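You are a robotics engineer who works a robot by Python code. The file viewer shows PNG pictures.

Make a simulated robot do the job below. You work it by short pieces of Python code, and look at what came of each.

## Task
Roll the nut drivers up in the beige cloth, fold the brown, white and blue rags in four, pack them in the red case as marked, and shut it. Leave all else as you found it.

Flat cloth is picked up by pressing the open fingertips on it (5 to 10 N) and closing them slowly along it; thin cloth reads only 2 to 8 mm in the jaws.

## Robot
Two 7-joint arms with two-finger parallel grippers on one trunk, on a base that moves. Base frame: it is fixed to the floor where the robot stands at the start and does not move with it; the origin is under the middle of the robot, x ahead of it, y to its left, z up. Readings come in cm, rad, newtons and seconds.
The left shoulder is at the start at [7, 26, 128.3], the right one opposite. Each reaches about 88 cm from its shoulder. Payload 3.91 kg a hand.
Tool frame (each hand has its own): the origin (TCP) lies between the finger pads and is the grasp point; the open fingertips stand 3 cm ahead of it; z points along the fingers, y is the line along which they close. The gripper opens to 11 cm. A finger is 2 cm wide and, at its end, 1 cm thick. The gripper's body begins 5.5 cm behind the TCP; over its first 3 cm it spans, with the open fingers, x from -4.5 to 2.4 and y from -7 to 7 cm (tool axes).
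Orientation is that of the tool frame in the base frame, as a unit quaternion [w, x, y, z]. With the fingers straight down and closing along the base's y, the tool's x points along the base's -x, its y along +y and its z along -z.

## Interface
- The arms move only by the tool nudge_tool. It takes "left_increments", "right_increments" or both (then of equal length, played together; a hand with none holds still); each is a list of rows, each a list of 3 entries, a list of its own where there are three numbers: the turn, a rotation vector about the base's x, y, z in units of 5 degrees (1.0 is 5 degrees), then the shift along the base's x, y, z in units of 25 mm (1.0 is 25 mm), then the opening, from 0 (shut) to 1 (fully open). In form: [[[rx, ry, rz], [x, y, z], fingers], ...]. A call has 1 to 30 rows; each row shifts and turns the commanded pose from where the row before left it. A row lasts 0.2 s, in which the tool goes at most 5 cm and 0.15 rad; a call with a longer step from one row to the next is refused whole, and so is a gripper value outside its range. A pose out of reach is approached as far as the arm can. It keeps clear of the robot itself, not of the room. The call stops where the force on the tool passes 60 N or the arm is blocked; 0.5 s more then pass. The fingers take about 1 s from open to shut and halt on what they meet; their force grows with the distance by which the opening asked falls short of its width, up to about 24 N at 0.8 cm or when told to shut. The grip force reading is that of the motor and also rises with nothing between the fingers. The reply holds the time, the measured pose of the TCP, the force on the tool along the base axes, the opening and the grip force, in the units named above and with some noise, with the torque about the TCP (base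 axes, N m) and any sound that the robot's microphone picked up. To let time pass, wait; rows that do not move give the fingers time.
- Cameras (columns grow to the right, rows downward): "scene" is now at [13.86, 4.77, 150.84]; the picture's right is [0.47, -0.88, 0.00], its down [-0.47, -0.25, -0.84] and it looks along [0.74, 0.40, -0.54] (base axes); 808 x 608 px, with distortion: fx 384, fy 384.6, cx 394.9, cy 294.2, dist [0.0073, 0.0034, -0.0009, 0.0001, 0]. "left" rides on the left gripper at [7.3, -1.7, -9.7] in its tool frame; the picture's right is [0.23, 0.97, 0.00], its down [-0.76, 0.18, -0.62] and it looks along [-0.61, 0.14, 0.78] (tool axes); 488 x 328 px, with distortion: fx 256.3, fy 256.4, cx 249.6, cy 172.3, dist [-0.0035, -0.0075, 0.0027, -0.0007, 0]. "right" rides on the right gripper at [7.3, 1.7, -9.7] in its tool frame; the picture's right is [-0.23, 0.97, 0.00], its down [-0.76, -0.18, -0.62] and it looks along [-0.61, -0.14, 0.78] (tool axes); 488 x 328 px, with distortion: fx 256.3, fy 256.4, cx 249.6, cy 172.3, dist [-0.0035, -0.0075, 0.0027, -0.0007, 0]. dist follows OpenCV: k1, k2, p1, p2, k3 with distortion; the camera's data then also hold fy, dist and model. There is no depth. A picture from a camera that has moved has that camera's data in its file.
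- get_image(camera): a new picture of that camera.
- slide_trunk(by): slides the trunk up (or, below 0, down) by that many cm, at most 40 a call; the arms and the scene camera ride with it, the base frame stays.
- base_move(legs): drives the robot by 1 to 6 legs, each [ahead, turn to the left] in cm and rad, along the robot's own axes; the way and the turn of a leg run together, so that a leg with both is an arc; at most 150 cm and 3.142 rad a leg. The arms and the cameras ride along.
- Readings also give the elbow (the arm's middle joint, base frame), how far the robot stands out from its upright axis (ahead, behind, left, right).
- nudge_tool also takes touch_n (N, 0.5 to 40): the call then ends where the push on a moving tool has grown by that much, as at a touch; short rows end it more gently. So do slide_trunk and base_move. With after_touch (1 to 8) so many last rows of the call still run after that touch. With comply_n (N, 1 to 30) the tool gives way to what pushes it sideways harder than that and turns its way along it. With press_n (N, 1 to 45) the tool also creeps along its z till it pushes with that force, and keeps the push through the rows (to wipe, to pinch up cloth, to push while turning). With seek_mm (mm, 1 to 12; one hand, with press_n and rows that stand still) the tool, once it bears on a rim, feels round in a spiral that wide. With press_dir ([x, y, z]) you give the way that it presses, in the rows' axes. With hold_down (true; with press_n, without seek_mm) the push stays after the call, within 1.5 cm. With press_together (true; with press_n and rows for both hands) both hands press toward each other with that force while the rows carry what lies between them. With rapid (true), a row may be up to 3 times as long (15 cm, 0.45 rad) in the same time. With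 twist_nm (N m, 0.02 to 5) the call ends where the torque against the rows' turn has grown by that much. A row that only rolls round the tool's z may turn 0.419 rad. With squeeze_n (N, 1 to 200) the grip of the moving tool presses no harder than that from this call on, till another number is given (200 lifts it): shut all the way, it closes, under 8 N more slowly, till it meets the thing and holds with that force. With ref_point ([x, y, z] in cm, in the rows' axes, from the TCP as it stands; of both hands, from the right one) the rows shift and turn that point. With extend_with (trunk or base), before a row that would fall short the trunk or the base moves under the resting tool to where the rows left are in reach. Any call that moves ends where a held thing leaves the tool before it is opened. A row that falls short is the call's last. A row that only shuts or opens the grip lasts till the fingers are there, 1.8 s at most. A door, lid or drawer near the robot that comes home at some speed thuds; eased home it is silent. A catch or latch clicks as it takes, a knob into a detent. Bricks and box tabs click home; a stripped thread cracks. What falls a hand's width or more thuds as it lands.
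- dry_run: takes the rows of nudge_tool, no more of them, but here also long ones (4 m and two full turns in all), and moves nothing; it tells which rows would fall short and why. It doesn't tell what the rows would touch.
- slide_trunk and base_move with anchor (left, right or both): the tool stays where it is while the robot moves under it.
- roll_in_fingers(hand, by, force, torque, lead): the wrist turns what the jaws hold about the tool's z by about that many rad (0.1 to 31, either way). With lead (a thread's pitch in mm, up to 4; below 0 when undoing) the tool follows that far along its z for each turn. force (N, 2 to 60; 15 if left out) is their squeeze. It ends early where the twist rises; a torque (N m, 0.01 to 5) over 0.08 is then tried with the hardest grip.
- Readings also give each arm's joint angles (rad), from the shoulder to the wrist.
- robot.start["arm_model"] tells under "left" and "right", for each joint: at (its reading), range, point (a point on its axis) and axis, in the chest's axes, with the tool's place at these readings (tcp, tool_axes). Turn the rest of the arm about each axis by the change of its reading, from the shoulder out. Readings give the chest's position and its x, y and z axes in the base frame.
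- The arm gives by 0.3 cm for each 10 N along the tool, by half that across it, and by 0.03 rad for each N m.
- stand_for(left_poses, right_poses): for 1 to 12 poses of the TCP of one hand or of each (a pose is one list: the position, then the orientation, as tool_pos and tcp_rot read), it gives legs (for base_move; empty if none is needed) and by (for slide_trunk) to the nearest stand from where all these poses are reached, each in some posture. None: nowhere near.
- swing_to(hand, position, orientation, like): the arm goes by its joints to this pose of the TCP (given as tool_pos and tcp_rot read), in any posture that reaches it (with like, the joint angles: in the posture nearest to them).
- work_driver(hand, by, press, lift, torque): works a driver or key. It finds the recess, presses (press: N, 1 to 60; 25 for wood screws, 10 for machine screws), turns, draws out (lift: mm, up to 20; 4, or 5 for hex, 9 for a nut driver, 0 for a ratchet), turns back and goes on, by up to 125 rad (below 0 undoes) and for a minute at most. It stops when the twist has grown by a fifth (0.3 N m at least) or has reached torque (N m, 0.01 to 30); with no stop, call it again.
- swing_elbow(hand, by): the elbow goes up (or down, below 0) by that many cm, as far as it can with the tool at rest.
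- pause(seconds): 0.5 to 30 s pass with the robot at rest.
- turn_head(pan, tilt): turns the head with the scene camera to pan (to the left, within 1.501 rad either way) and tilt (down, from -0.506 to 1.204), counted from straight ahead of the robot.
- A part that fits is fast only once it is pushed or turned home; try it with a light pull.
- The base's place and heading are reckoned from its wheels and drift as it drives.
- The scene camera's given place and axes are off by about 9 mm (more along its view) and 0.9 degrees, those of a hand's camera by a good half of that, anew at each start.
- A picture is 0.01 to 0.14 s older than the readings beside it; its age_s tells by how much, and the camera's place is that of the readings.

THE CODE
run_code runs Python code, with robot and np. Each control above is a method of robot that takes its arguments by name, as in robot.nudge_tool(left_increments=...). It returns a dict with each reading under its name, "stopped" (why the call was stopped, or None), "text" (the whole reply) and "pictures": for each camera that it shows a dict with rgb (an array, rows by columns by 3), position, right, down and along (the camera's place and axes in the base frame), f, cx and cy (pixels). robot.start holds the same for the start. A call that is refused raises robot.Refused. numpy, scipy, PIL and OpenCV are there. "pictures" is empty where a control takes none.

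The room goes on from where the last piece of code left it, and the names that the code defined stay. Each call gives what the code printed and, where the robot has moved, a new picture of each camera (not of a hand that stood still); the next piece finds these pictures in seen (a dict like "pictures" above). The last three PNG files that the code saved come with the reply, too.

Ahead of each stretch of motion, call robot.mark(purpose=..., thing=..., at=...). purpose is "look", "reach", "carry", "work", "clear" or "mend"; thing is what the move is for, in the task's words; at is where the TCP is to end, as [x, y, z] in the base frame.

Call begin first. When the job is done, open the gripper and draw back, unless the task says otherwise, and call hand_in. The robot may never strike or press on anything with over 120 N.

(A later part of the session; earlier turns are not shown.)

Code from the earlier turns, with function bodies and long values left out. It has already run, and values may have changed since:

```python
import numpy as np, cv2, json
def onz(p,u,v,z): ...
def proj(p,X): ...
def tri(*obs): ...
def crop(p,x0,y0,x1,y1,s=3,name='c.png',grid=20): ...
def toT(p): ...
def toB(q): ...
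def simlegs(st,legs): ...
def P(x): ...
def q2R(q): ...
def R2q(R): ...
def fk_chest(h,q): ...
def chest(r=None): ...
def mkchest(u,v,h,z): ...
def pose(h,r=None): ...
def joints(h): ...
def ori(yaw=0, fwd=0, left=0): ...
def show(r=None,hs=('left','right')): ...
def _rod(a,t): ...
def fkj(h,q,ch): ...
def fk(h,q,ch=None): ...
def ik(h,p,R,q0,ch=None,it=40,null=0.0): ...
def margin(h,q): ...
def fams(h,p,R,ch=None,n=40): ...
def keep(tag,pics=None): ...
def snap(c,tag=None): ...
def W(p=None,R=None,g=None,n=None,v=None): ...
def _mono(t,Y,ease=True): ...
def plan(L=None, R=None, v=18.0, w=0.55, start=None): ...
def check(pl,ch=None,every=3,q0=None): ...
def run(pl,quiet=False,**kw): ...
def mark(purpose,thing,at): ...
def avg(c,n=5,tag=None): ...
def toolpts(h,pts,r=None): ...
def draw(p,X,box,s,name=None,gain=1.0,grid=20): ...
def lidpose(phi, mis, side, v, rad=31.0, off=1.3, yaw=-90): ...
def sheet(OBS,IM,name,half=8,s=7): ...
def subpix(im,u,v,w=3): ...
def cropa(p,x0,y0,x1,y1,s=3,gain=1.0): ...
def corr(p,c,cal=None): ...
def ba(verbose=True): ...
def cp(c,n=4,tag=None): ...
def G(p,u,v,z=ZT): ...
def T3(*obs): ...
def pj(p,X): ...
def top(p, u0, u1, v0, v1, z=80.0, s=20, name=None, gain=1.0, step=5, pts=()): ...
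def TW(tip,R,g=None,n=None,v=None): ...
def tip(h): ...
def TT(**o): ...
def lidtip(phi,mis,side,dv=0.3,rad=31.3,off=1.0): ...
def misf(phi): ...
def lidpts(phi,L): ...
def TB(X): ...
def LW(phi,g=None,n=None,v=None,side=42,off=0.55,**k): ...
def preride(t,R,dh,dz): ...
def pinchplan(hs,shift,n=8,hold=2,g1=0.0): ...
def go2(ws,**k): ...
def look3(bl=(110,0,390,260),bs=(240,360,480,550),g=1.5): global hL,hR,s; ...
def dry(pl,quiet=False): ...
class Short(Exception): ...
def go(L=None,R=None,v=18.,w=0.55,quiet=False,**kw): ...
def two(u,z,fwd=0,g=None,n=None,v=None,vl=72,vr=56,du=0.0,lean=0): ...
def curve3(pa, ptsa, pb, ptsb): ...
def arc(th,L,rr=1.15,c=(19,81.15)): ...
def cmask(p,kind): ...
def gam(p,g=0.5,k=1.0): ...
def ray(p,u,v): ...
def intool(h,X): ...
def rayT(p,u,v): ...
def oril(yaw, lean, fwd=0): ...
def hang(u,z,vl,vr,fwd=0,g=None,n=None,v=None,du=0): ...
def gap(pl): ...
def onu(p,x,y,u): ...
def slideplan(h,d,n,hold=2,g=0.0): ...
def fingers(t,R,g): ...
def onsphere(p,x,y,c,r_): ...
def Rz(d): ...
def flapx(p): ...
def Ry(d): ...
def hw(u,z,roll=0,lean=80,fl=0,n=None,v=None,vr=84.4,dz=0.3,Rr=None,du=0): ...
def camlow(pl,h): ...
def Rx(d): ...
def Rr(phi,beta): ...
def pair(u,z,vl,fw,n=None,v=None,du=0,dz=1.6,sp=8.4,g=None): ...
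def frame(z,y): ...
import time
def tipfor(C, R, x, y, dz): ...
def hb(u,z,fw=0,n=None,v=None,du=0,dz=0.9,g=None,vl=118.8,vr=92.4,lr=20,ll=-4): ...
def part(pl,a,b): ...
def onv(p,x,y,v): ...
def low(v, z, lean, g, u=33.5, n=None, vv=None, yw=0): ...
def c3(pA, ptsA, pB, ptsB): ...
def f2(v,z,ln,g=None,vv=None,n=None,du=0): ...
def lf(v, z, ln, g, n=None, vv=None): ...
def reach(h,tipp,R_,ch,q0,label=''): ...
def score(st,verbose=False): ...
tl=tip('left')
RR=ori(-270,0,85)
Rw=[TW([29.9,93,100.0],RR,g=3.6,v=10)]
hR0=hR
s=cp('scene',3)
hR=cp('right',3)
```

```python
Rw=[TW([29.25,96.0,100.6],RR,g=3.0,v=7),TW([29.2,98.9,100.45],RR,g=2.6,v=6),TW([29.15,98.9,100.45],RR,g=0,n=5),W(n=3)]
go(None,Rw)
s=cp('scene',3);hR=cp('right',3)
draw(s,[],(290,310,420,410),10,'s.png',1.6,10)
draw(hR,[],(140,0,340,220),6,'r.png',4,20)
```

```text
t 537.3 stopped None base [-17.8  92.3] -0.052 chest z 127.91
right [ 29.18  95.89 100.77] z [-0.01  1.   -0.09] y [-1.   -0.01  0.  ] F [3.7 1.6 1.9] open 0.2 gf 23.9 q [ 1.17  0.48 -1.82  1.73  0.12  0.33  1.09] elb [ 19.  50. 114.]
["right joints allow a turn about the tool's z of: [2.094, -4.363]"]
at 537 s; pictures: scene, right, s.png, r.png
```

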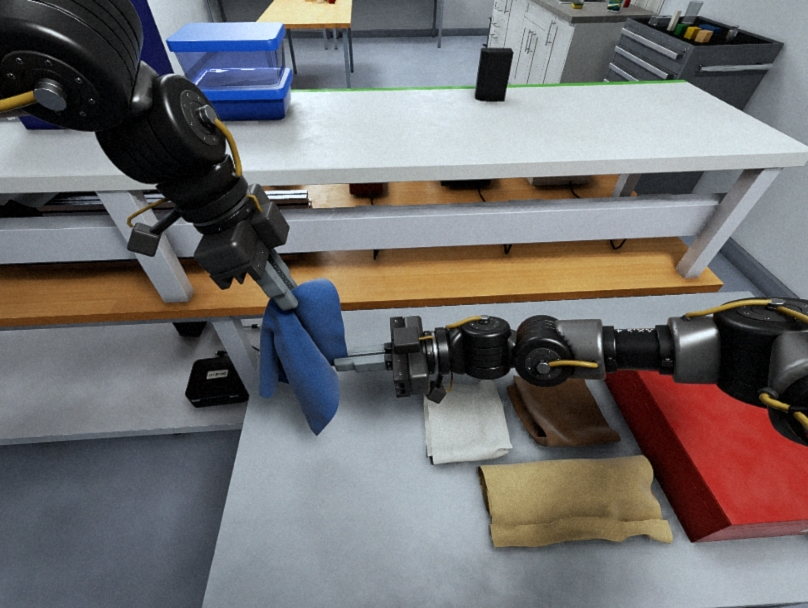

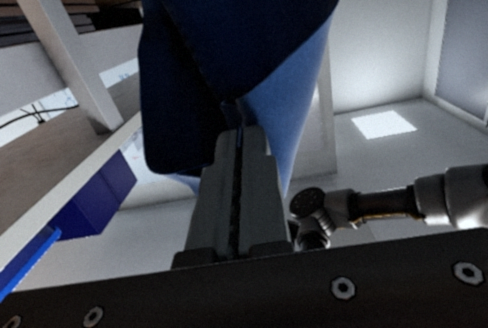

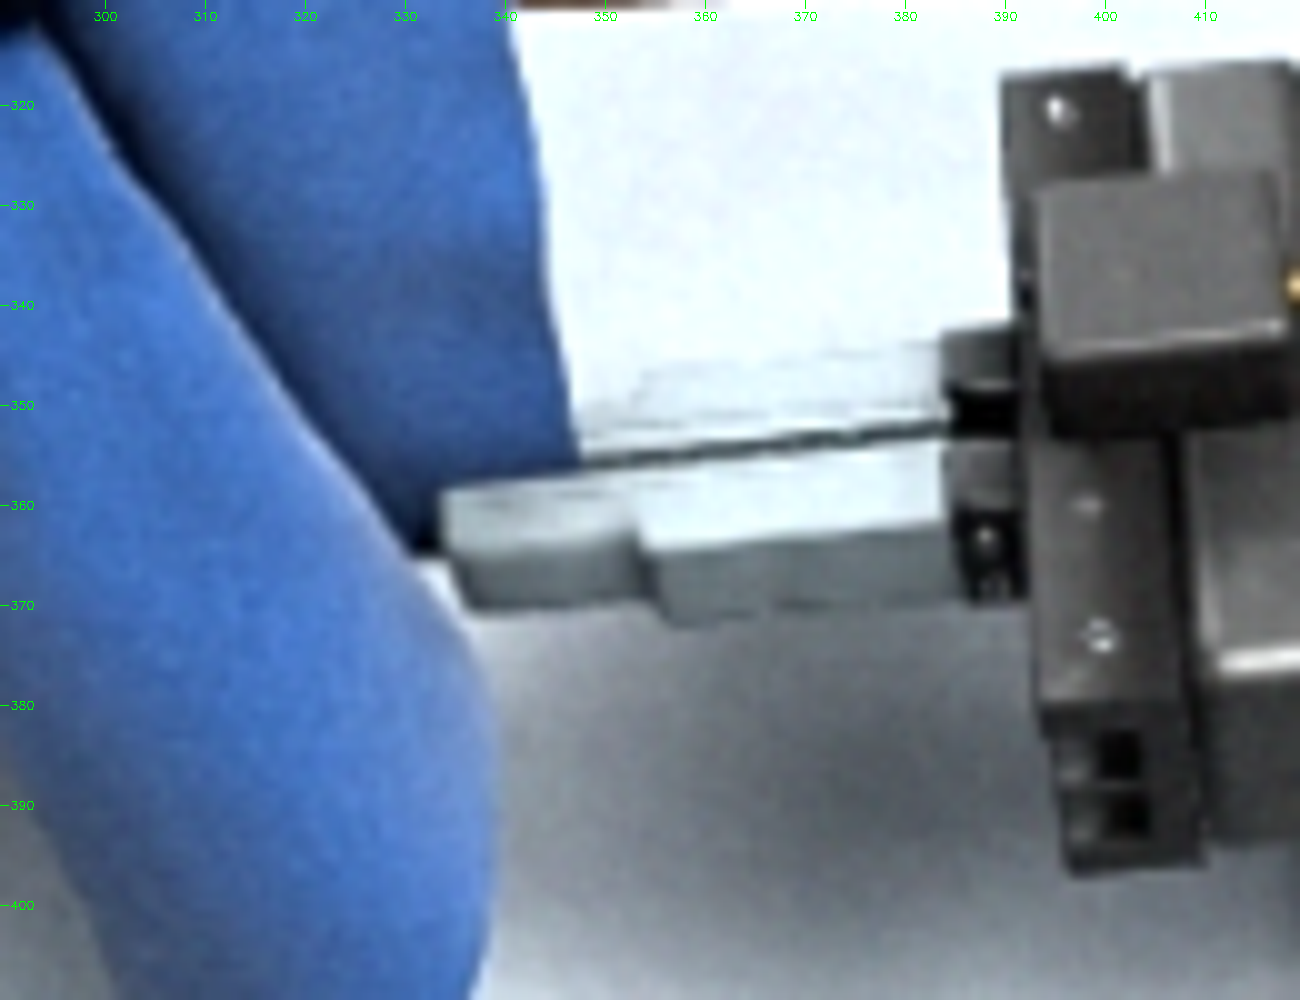

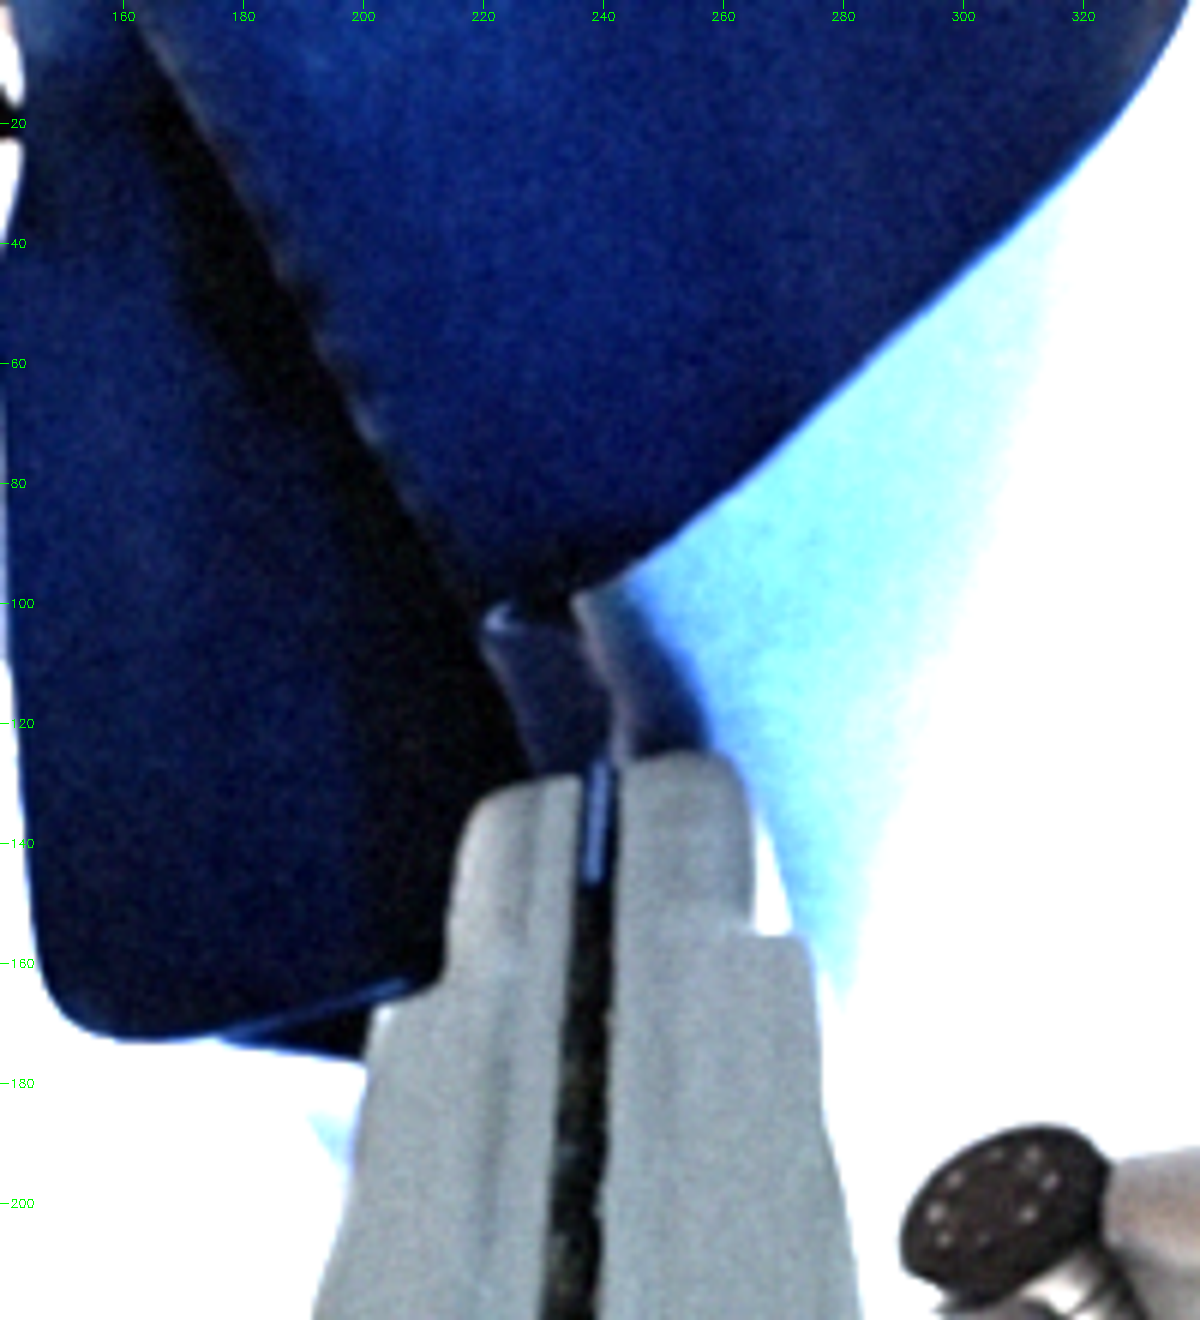

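```python
Lw=[TW([30,108.5,109],ori(270,0,-35),v=10),TW([30,110.5,106.5],ori(270,0,-42),g=4.5,n=5),TW([28.5,113,101],Rz(10)@ori(270,0,-62),g=4.2),TW([26.5,111,95],Rz(22)@ori(270,0,-85),g=4.0)]
Rw=[TW([30,97.5,108.5],ori(-270,0,58),v=10),TW([30.5,97.5,112],ori(-270,0,42),n=5),TW([31.5,96,117],Rz(-10)@ori(-270,2,18)),TW([32,94.5,119.3],Rz(-22)@ori(-270,3,-2))]
pl=plan(Lw,Rw);check(pl);print(gap(pl));camlow(pl,'left')
mark('mend','blue rag',Rw[-1]['p'])
go(Lw,Rw,w=0.5)
time.sleep(3.6)
hL=cp('left',4);s=cp('scene',4);hR=cp('right',4)
draw(s,[],(270,230,430,470),5,'s.png',1.8)
draw(hL,[],(110,0,370,240),5,'l.png',2.5,20)
draw(hR,[],(180,0,330,160),6,'r.png',1.8,20)
```

```text
left rows 20 worst (np.float64(0.0), 20) min margin 0.28 q end [ 0.61  1.19 -1.5   1.96  0.28  0.44  0.85] elbow [  2. 135. 114.] [ 22. 153. 141.]
right rows 20 worst (np.float64(0.0), 20) min margin 0.19 q end [ 2.29 -0.21 -1.97  1.38 -1.22  0.76  1.9 ] elbow [ 17.  49. 113.] [ 24.  75. 151.]
[13.1 12.  10.6  9.9 10.3 11.  11.6 12.1 12.6 13.2 14.1 15.5 17.5 19.7
 21.8 23.5 25.  26.6 28.2 29.3 29.9]
cam [ 19.9 122.8  87.8] end [ 19.9 122.8  87.8] wrist [ 14.2 141.5  97.9]
t 542.0 stopped None base [-17.8  92.3] -0.052 chest z 127.92
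left [ 25.3  113.72  95.24] z [ 0.37 -0.92 -0.08] y [ 0.93  0.37 -0.  ] F [-1.3 -0.5 -1.4] open 3.94 gf 0.0 q [ 0.78  1.18 -1.75  1.96  0.4   0.43  0.88] elb [  4. 151. 115.]
right [ 31.82  94.64 122.26] z [ 0.04 -0.05 -1.  ] y [-0.93  0.37 -0.06] F [ 0.2  0.2 -0.4] open 0.2 gf 24.1 q [ 2.32 -0.21 -2.    1.4  -1.16  0.77  1.94] elb [ 16.  75. 152.]
["left joints allow a turn about the tool's z of: [3.84, -2.094]", "right joints allow a turn about the tool's z of: [1.222, -1.571]"]
at 546 s; pictures: scene, right, left, s.png, l.png, r.png
```

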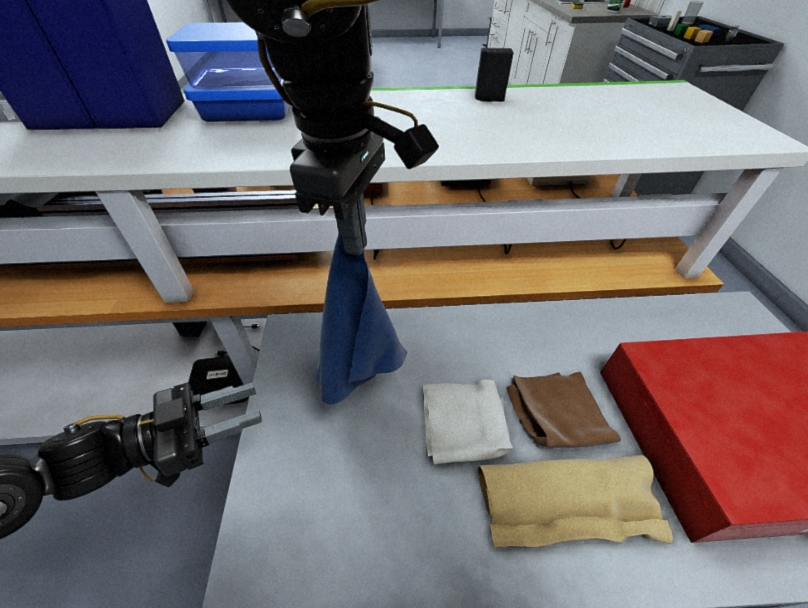

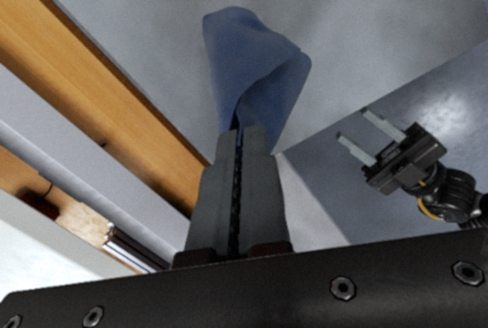

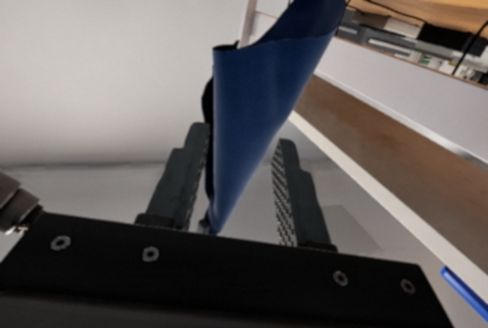

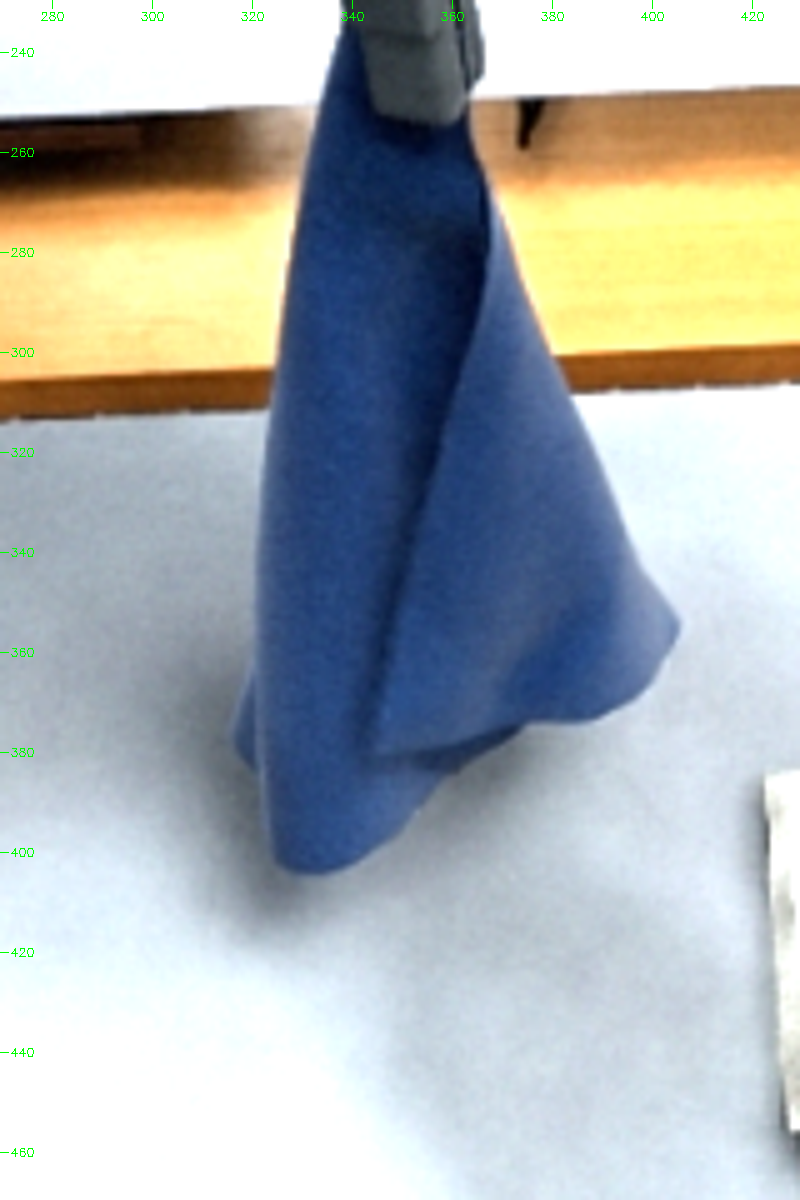

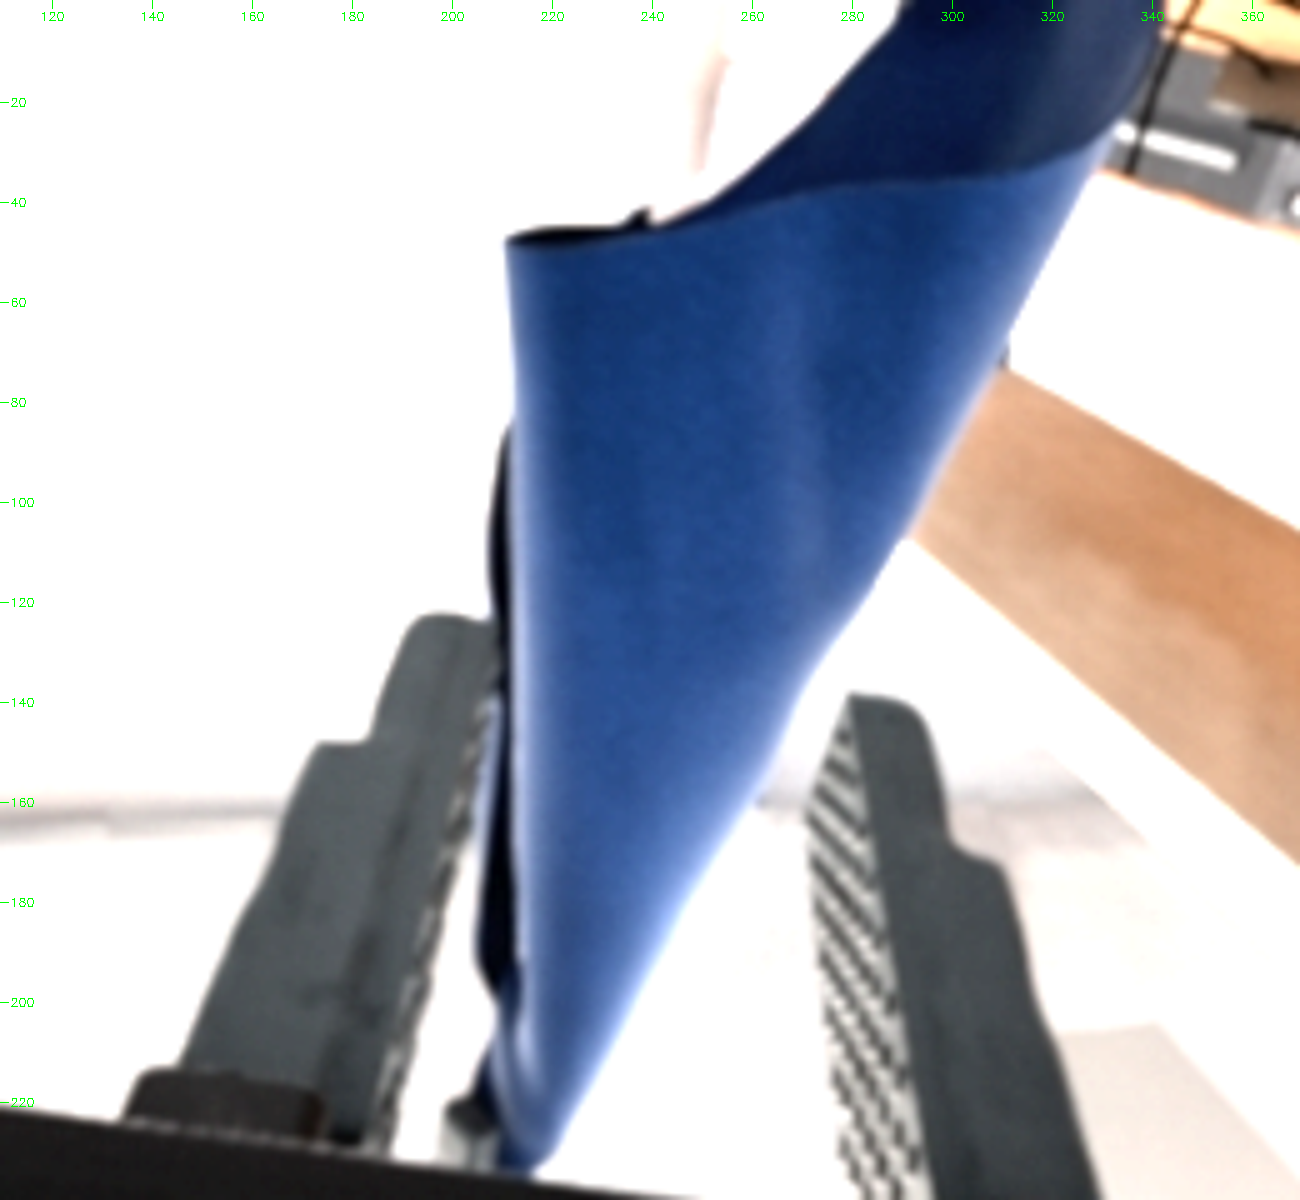

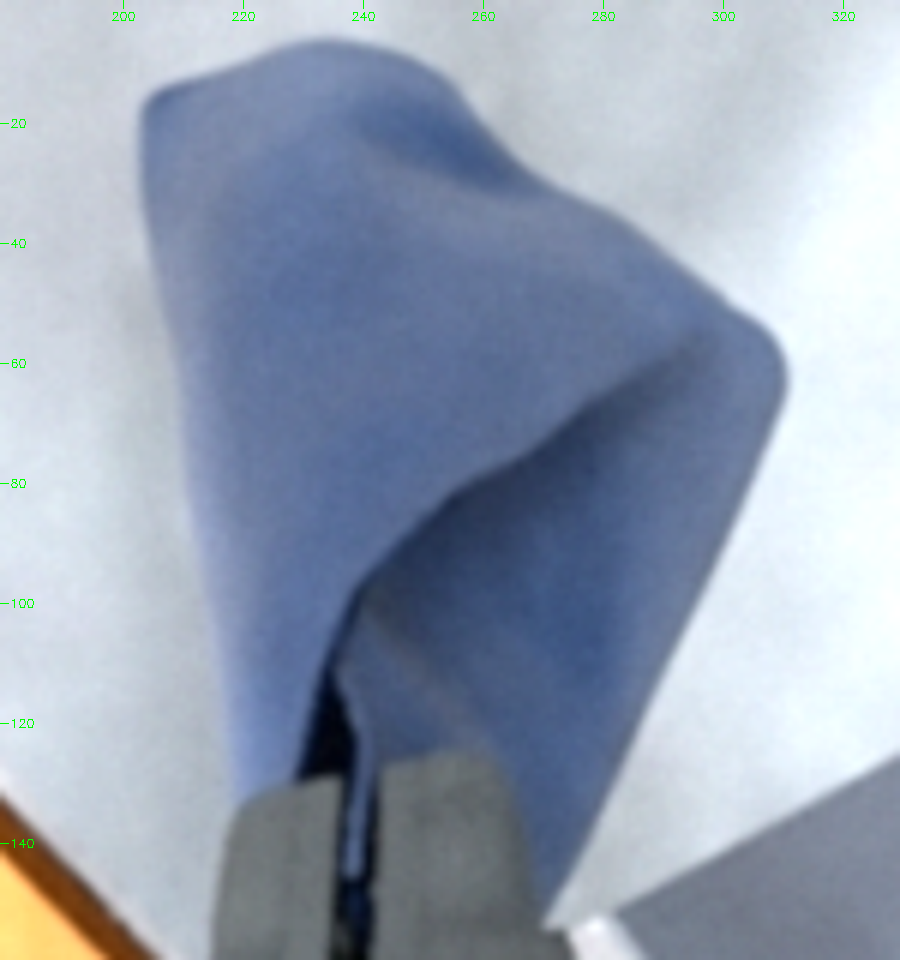

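```python
tr=tip('right')
print(T3((s,344,381),(hR,297,52)))
for o in curve3(s,[(344.5,372),(347,358),(351,343),(356,325),(361,305),(366,285)],hR,[(297,52),(280,65),(268,74),(255,82),(240,96),(234,110),(230,128)]): print(o,np.round(pj(hL,o[0]),0))
print('bottom edge');
for o in curve3(s,[(355,379),(365,376),(378,373),(390,373),(400,366),(405,355)],hR,[(297,50),(282,37),(268,29),(255,15),(235,6),(218,11),(204,17)]): print(o,np.round(pj(hL,o[0]),0))
print('flute',T3((s,331,403),(hL,211,48),(hR,310,62)))
draw(s,[],(310,320,390,420),12,'s.png',2.6,10)
draw(hR,[],(250,20,325,110),12,'r.png',2.0,10)
```

```text
(array([28.22, 97.73, 96.55]), [0.2, 0.2])
([31.2, 98.1, 94.6], 0.0) [[240.  78.]]
([31.8, 97.5, 97.5], 0.0) [[238. 103.]]
([31.6, 96.5, 101.6], 0.0) [[227. 132.]]
([31.3, 95.5, 106.1], 0.0) [[217. 158.]]
([31.6, 94.5, 109.8], 0.0) [[213. 176.]]
([31.3, 93.7, 113.8], 0.0) [[206. 194.]]
bottom edge
([28.4, 96.2, 96.8], 0.0) [[206.  90.]]
([29.0, 94.7, 96.5], 0.01) [[208.  83.]]
([30.0, 92.7, 95.7], 0.01) [[213.  72.]]
([30.9, 90.8, 94.2], 0.01) [[218.  56.]]
([32.4, 89.1, 93.9], 0.0) [[225.  52.]]
([35.9, 88.0, 91.9], 0.0) [[250.  38.]]
flute (array([ 27.23, 100.54,  91.94]), [0.17, 0.24, 0.33])
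at 546 s; pictures: s.png, r.png
```

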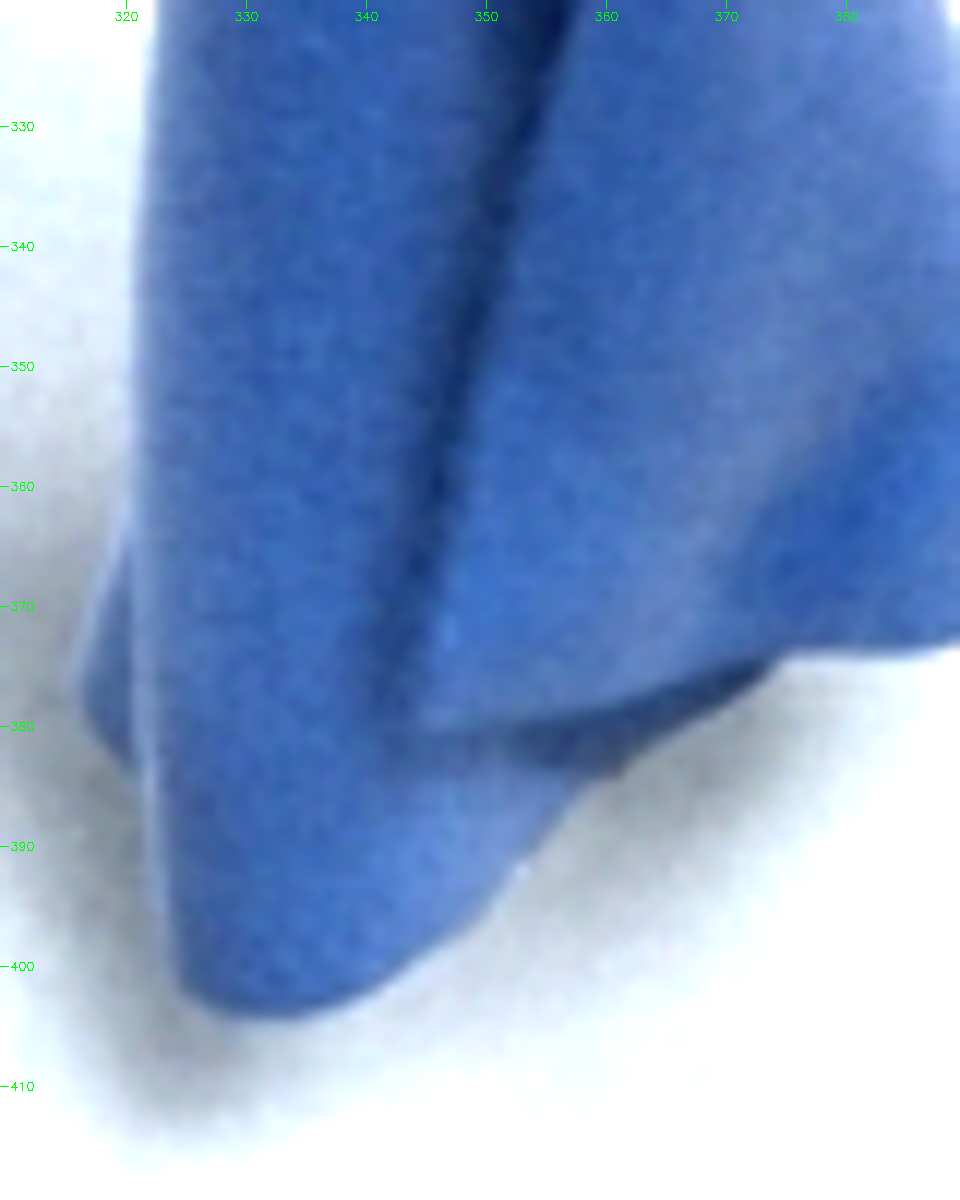

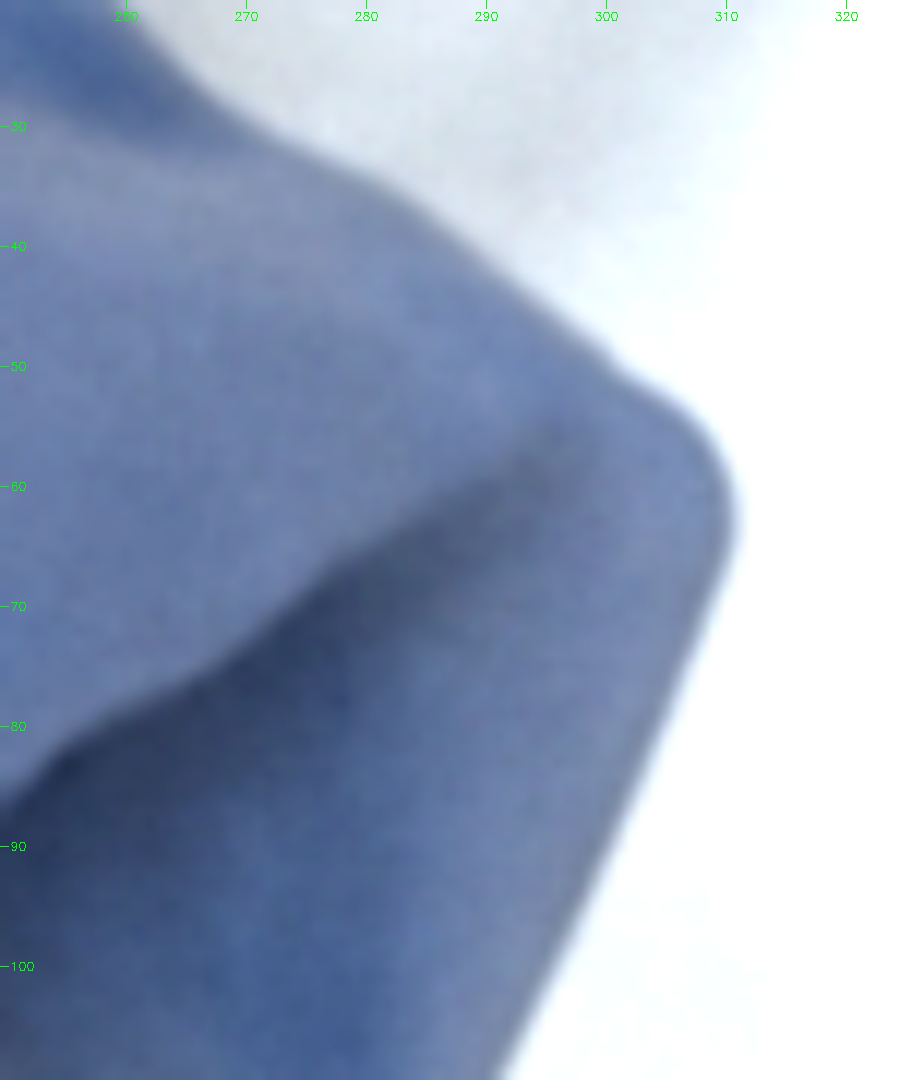

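```python
Rw=[TW([32,93.5,119.5],Rz(-15)@ori(-270,0,50),n=12)]
Lw=[TW([24.5,108,97.5],Rz(28)@ori(270,0,-85),g=3.6,n=12)]
pl=plan(Lw,Rw);check(pl)
mark('mend','blue rag',Lw[-1]['p'])
go(Lw,Rw,w=0.5)
time.sleep(3.6)
hL=cp('left',4);s=cp('scene',4);hR=cp('right',4)
draw(s,[],(270,230,430,470),5,'s.png',1.8)
draw(hL,[],(110,0,370,240),5,'l.png',2.5,20)
```

```text
left rows 12 worst (np.float64(0.0), 12) min margin 0.35 q end [ 0.48  1.19 -1.41  2.16  0.32  0.19  0.77] elbow [  1. 151. 113.] [  4. 151. 115.]
right rows 12 worst (np.float64(0.0), 12) min margin 0.19 q end [ 1.82  0.5  -1.52  2.03 -0.77  0.05  1.88] elbow [ 16.  49. 137.] [ 21.  75. 152.]
t 549.8 stopped None base [-17.8  92.3] -0.052 chest z 127.95
left [ 23.18 110.61  97.75] z [ 0.46 -0.88 -0.09] y [ 0.89  0.46 -0.  ] F [-1.5 -0.2 -1.3] open 3.63 gf 0.0 q [ 0.76  1.18 -1.78  2.16  0.48  0.19  0.8 ] elb [  4. 151. 115.]
right [ 31.43  91.29 121.42] z [ 0.2   0.74 -0.64] y [-0.97  0.26 -0.  ] F [2.6 1.6 1.8] open 0.2 gf 23.1 q [ 1.96  0.5  -1.74  2.04 -0.58  0.07  1.91] elb [ 20.  49. 140.]
["left joints allow a turn about the tool's z of: [3.665, -2.094]", "right joints allow a turn about the tool's z of: [1.047, -5.061]"]
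at 554 s; pictures: scene, right, left, s.png, l.png
```

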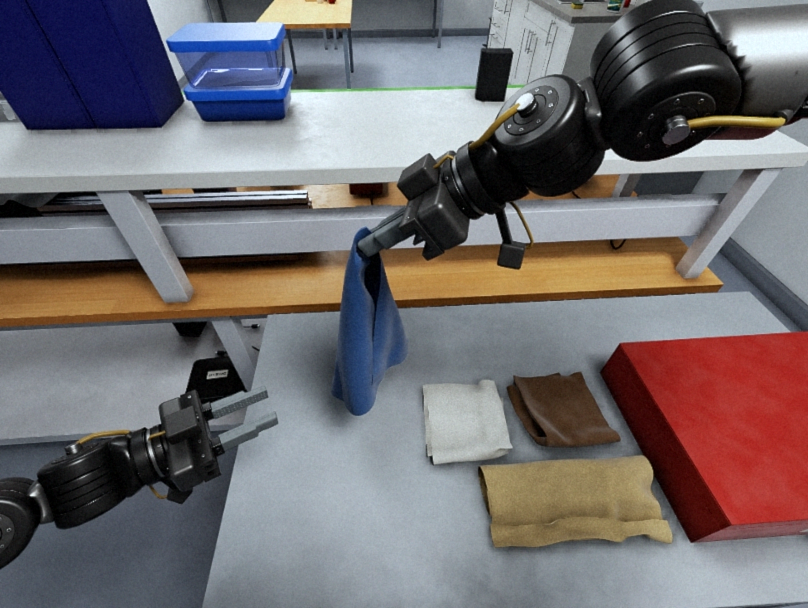

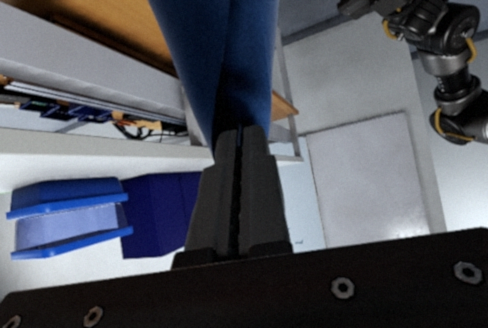

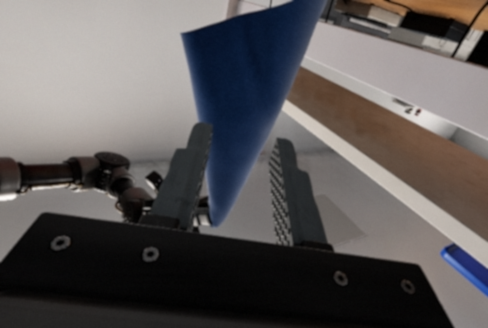

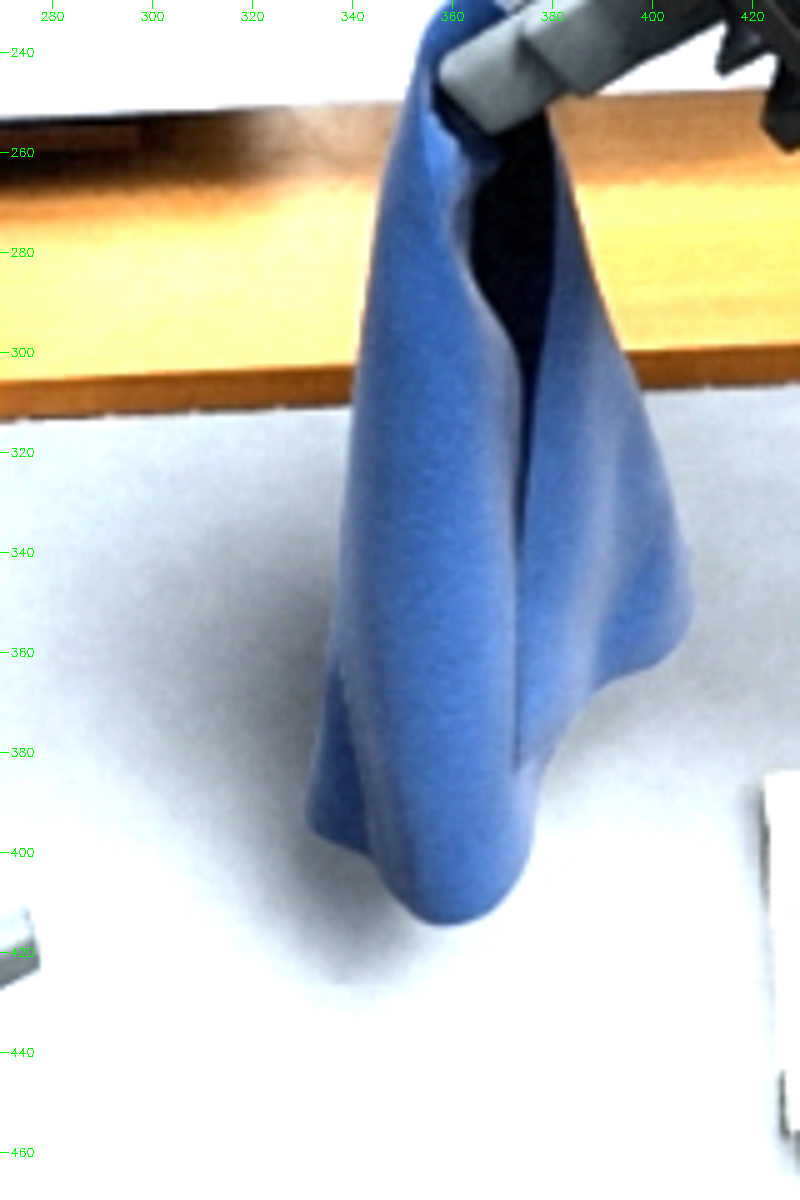

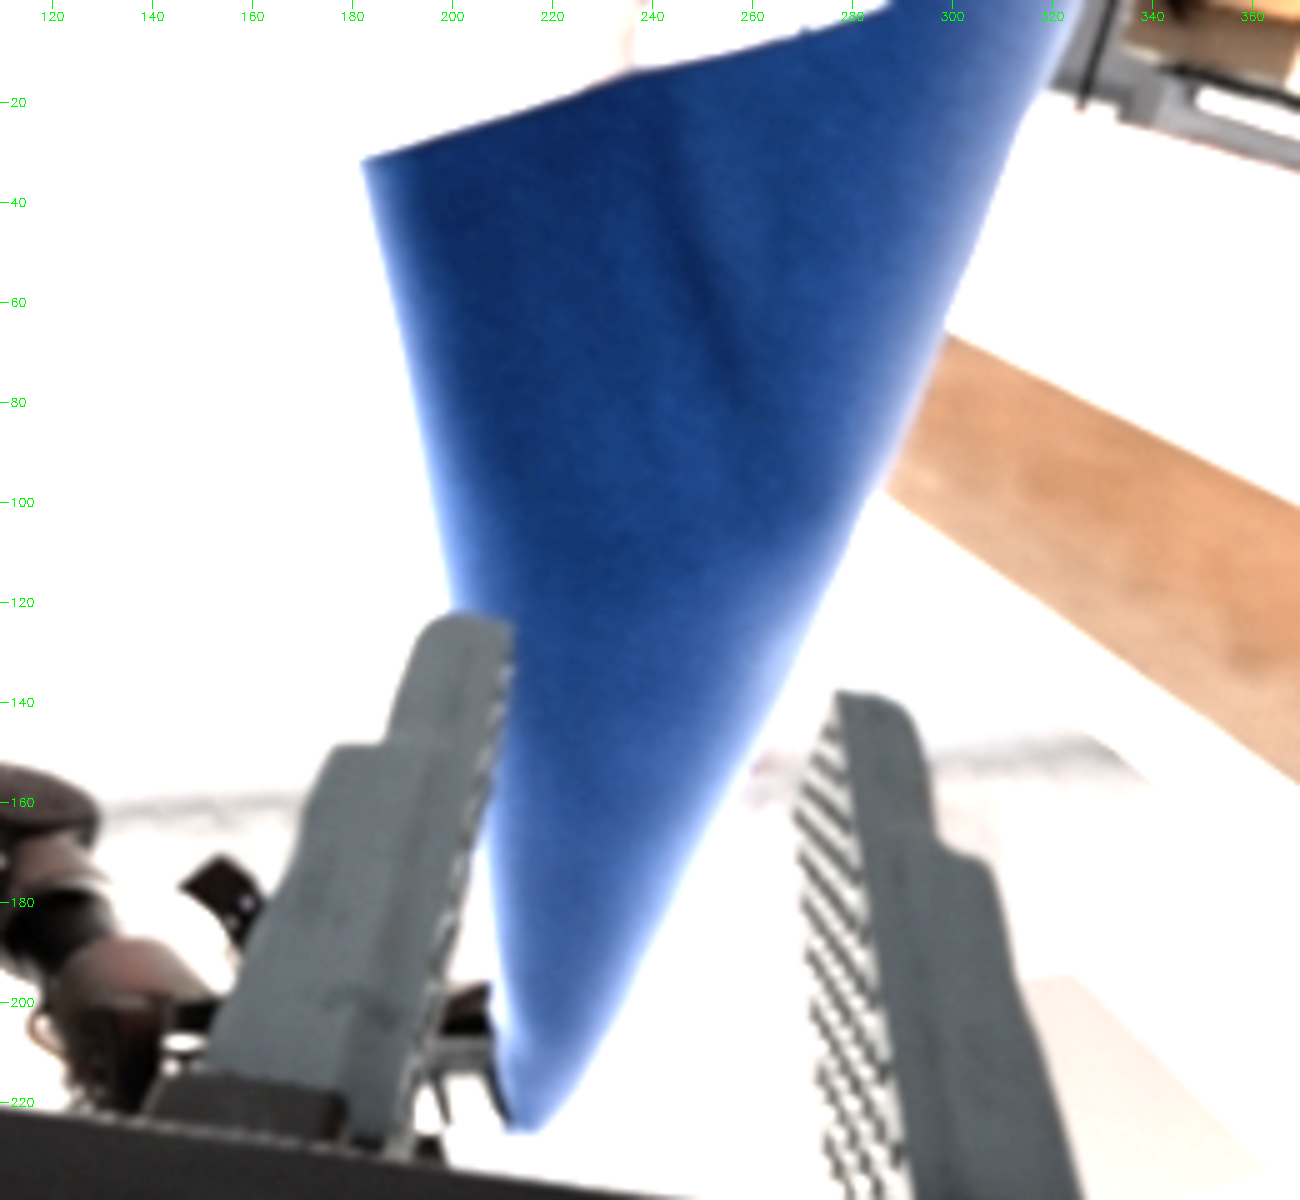

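```python
RH3=Rz(48)@ori(-90,72,0)
Rw=[TW([32.5,93,121],ori(-245,8,26)),TW([33,92.5,121.3],ori(-180,14,20)),TW([33,92.5,121.3],ori(-115,18,20)),TW([33,92.5,121],Rz(48)@ori(-100,36,0)),TW([33,92.5,120.5],RH3)]
pl=plan(None,Rw,w=0.6);check(pl);dry(pl);camlow(pl,'right')
```

```text
right rows 43 worst (np.float64(0.0), 43) min margin 0.16 q end [ 1.66  0.55 -1.53  2.35 -0.6  -0.8  -2.61] elbow [ 18.  47. 131.] [ 21.  60. 150.]
DRY(x2): ['every row is in reach']
cam [ 26.5  79.4 121.3] end [ 19.1  89.5 126. ] wrist [ 12.   69.2 130.7]
at 554 s; pictures: scene
```

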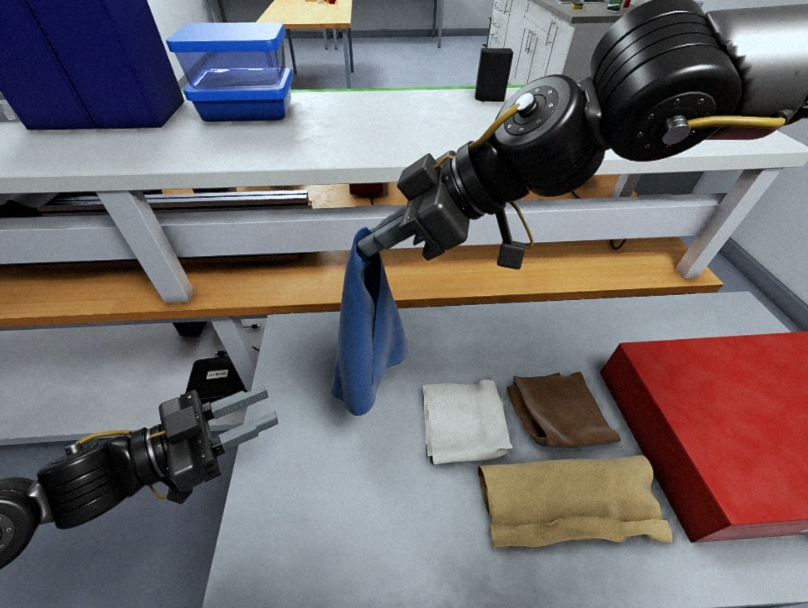

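```python
RH3=Rz(42)@ori(-90,75,0)
Rw=[TW([32.5,93,121],ori(-245,8,26)),TW([33,92.5,121.3],ori(-180,14,20)),TW([33.5,92.5,121.3],ori(-115,18,20)),TW([34,93,121],Rz(42)@ori(-100,36,0)),TW([34.5,93.5,120.5],RH3)]
mark('mend','blue rag',Rw[-1]['p'])
go(None,Rw,w=0.65)
time.sleep(3.6)
hL=cp('left',4);s=cp('scene',4);hR=cp('right',4)
draw(s,[],(270,210,430,450),5,'s.png',1.8)
draw(hL,[],(110,0,370,240),5,'l.png',2.5,20)
```

```text
t 563.7 stopped None base [-17.8  92.3] -0.052 chest z 127.9
right [ 32.4   91.62 121.27] z [ 0.72  0.65 -0.26] y [0.19 0.17 0.97] F [2.7 0.2 3.3] open 0.2 gf 24.5 q [ 2.02  0.38 -2.11  2.33 -0.06 -0.97 -2.59] elb [ 21.  53. 142.]
["right joints allow a turn about the tool's z of: [5.585, -0.349]"]
at 565 s; pictures: scene, right, s.png, l.png
```

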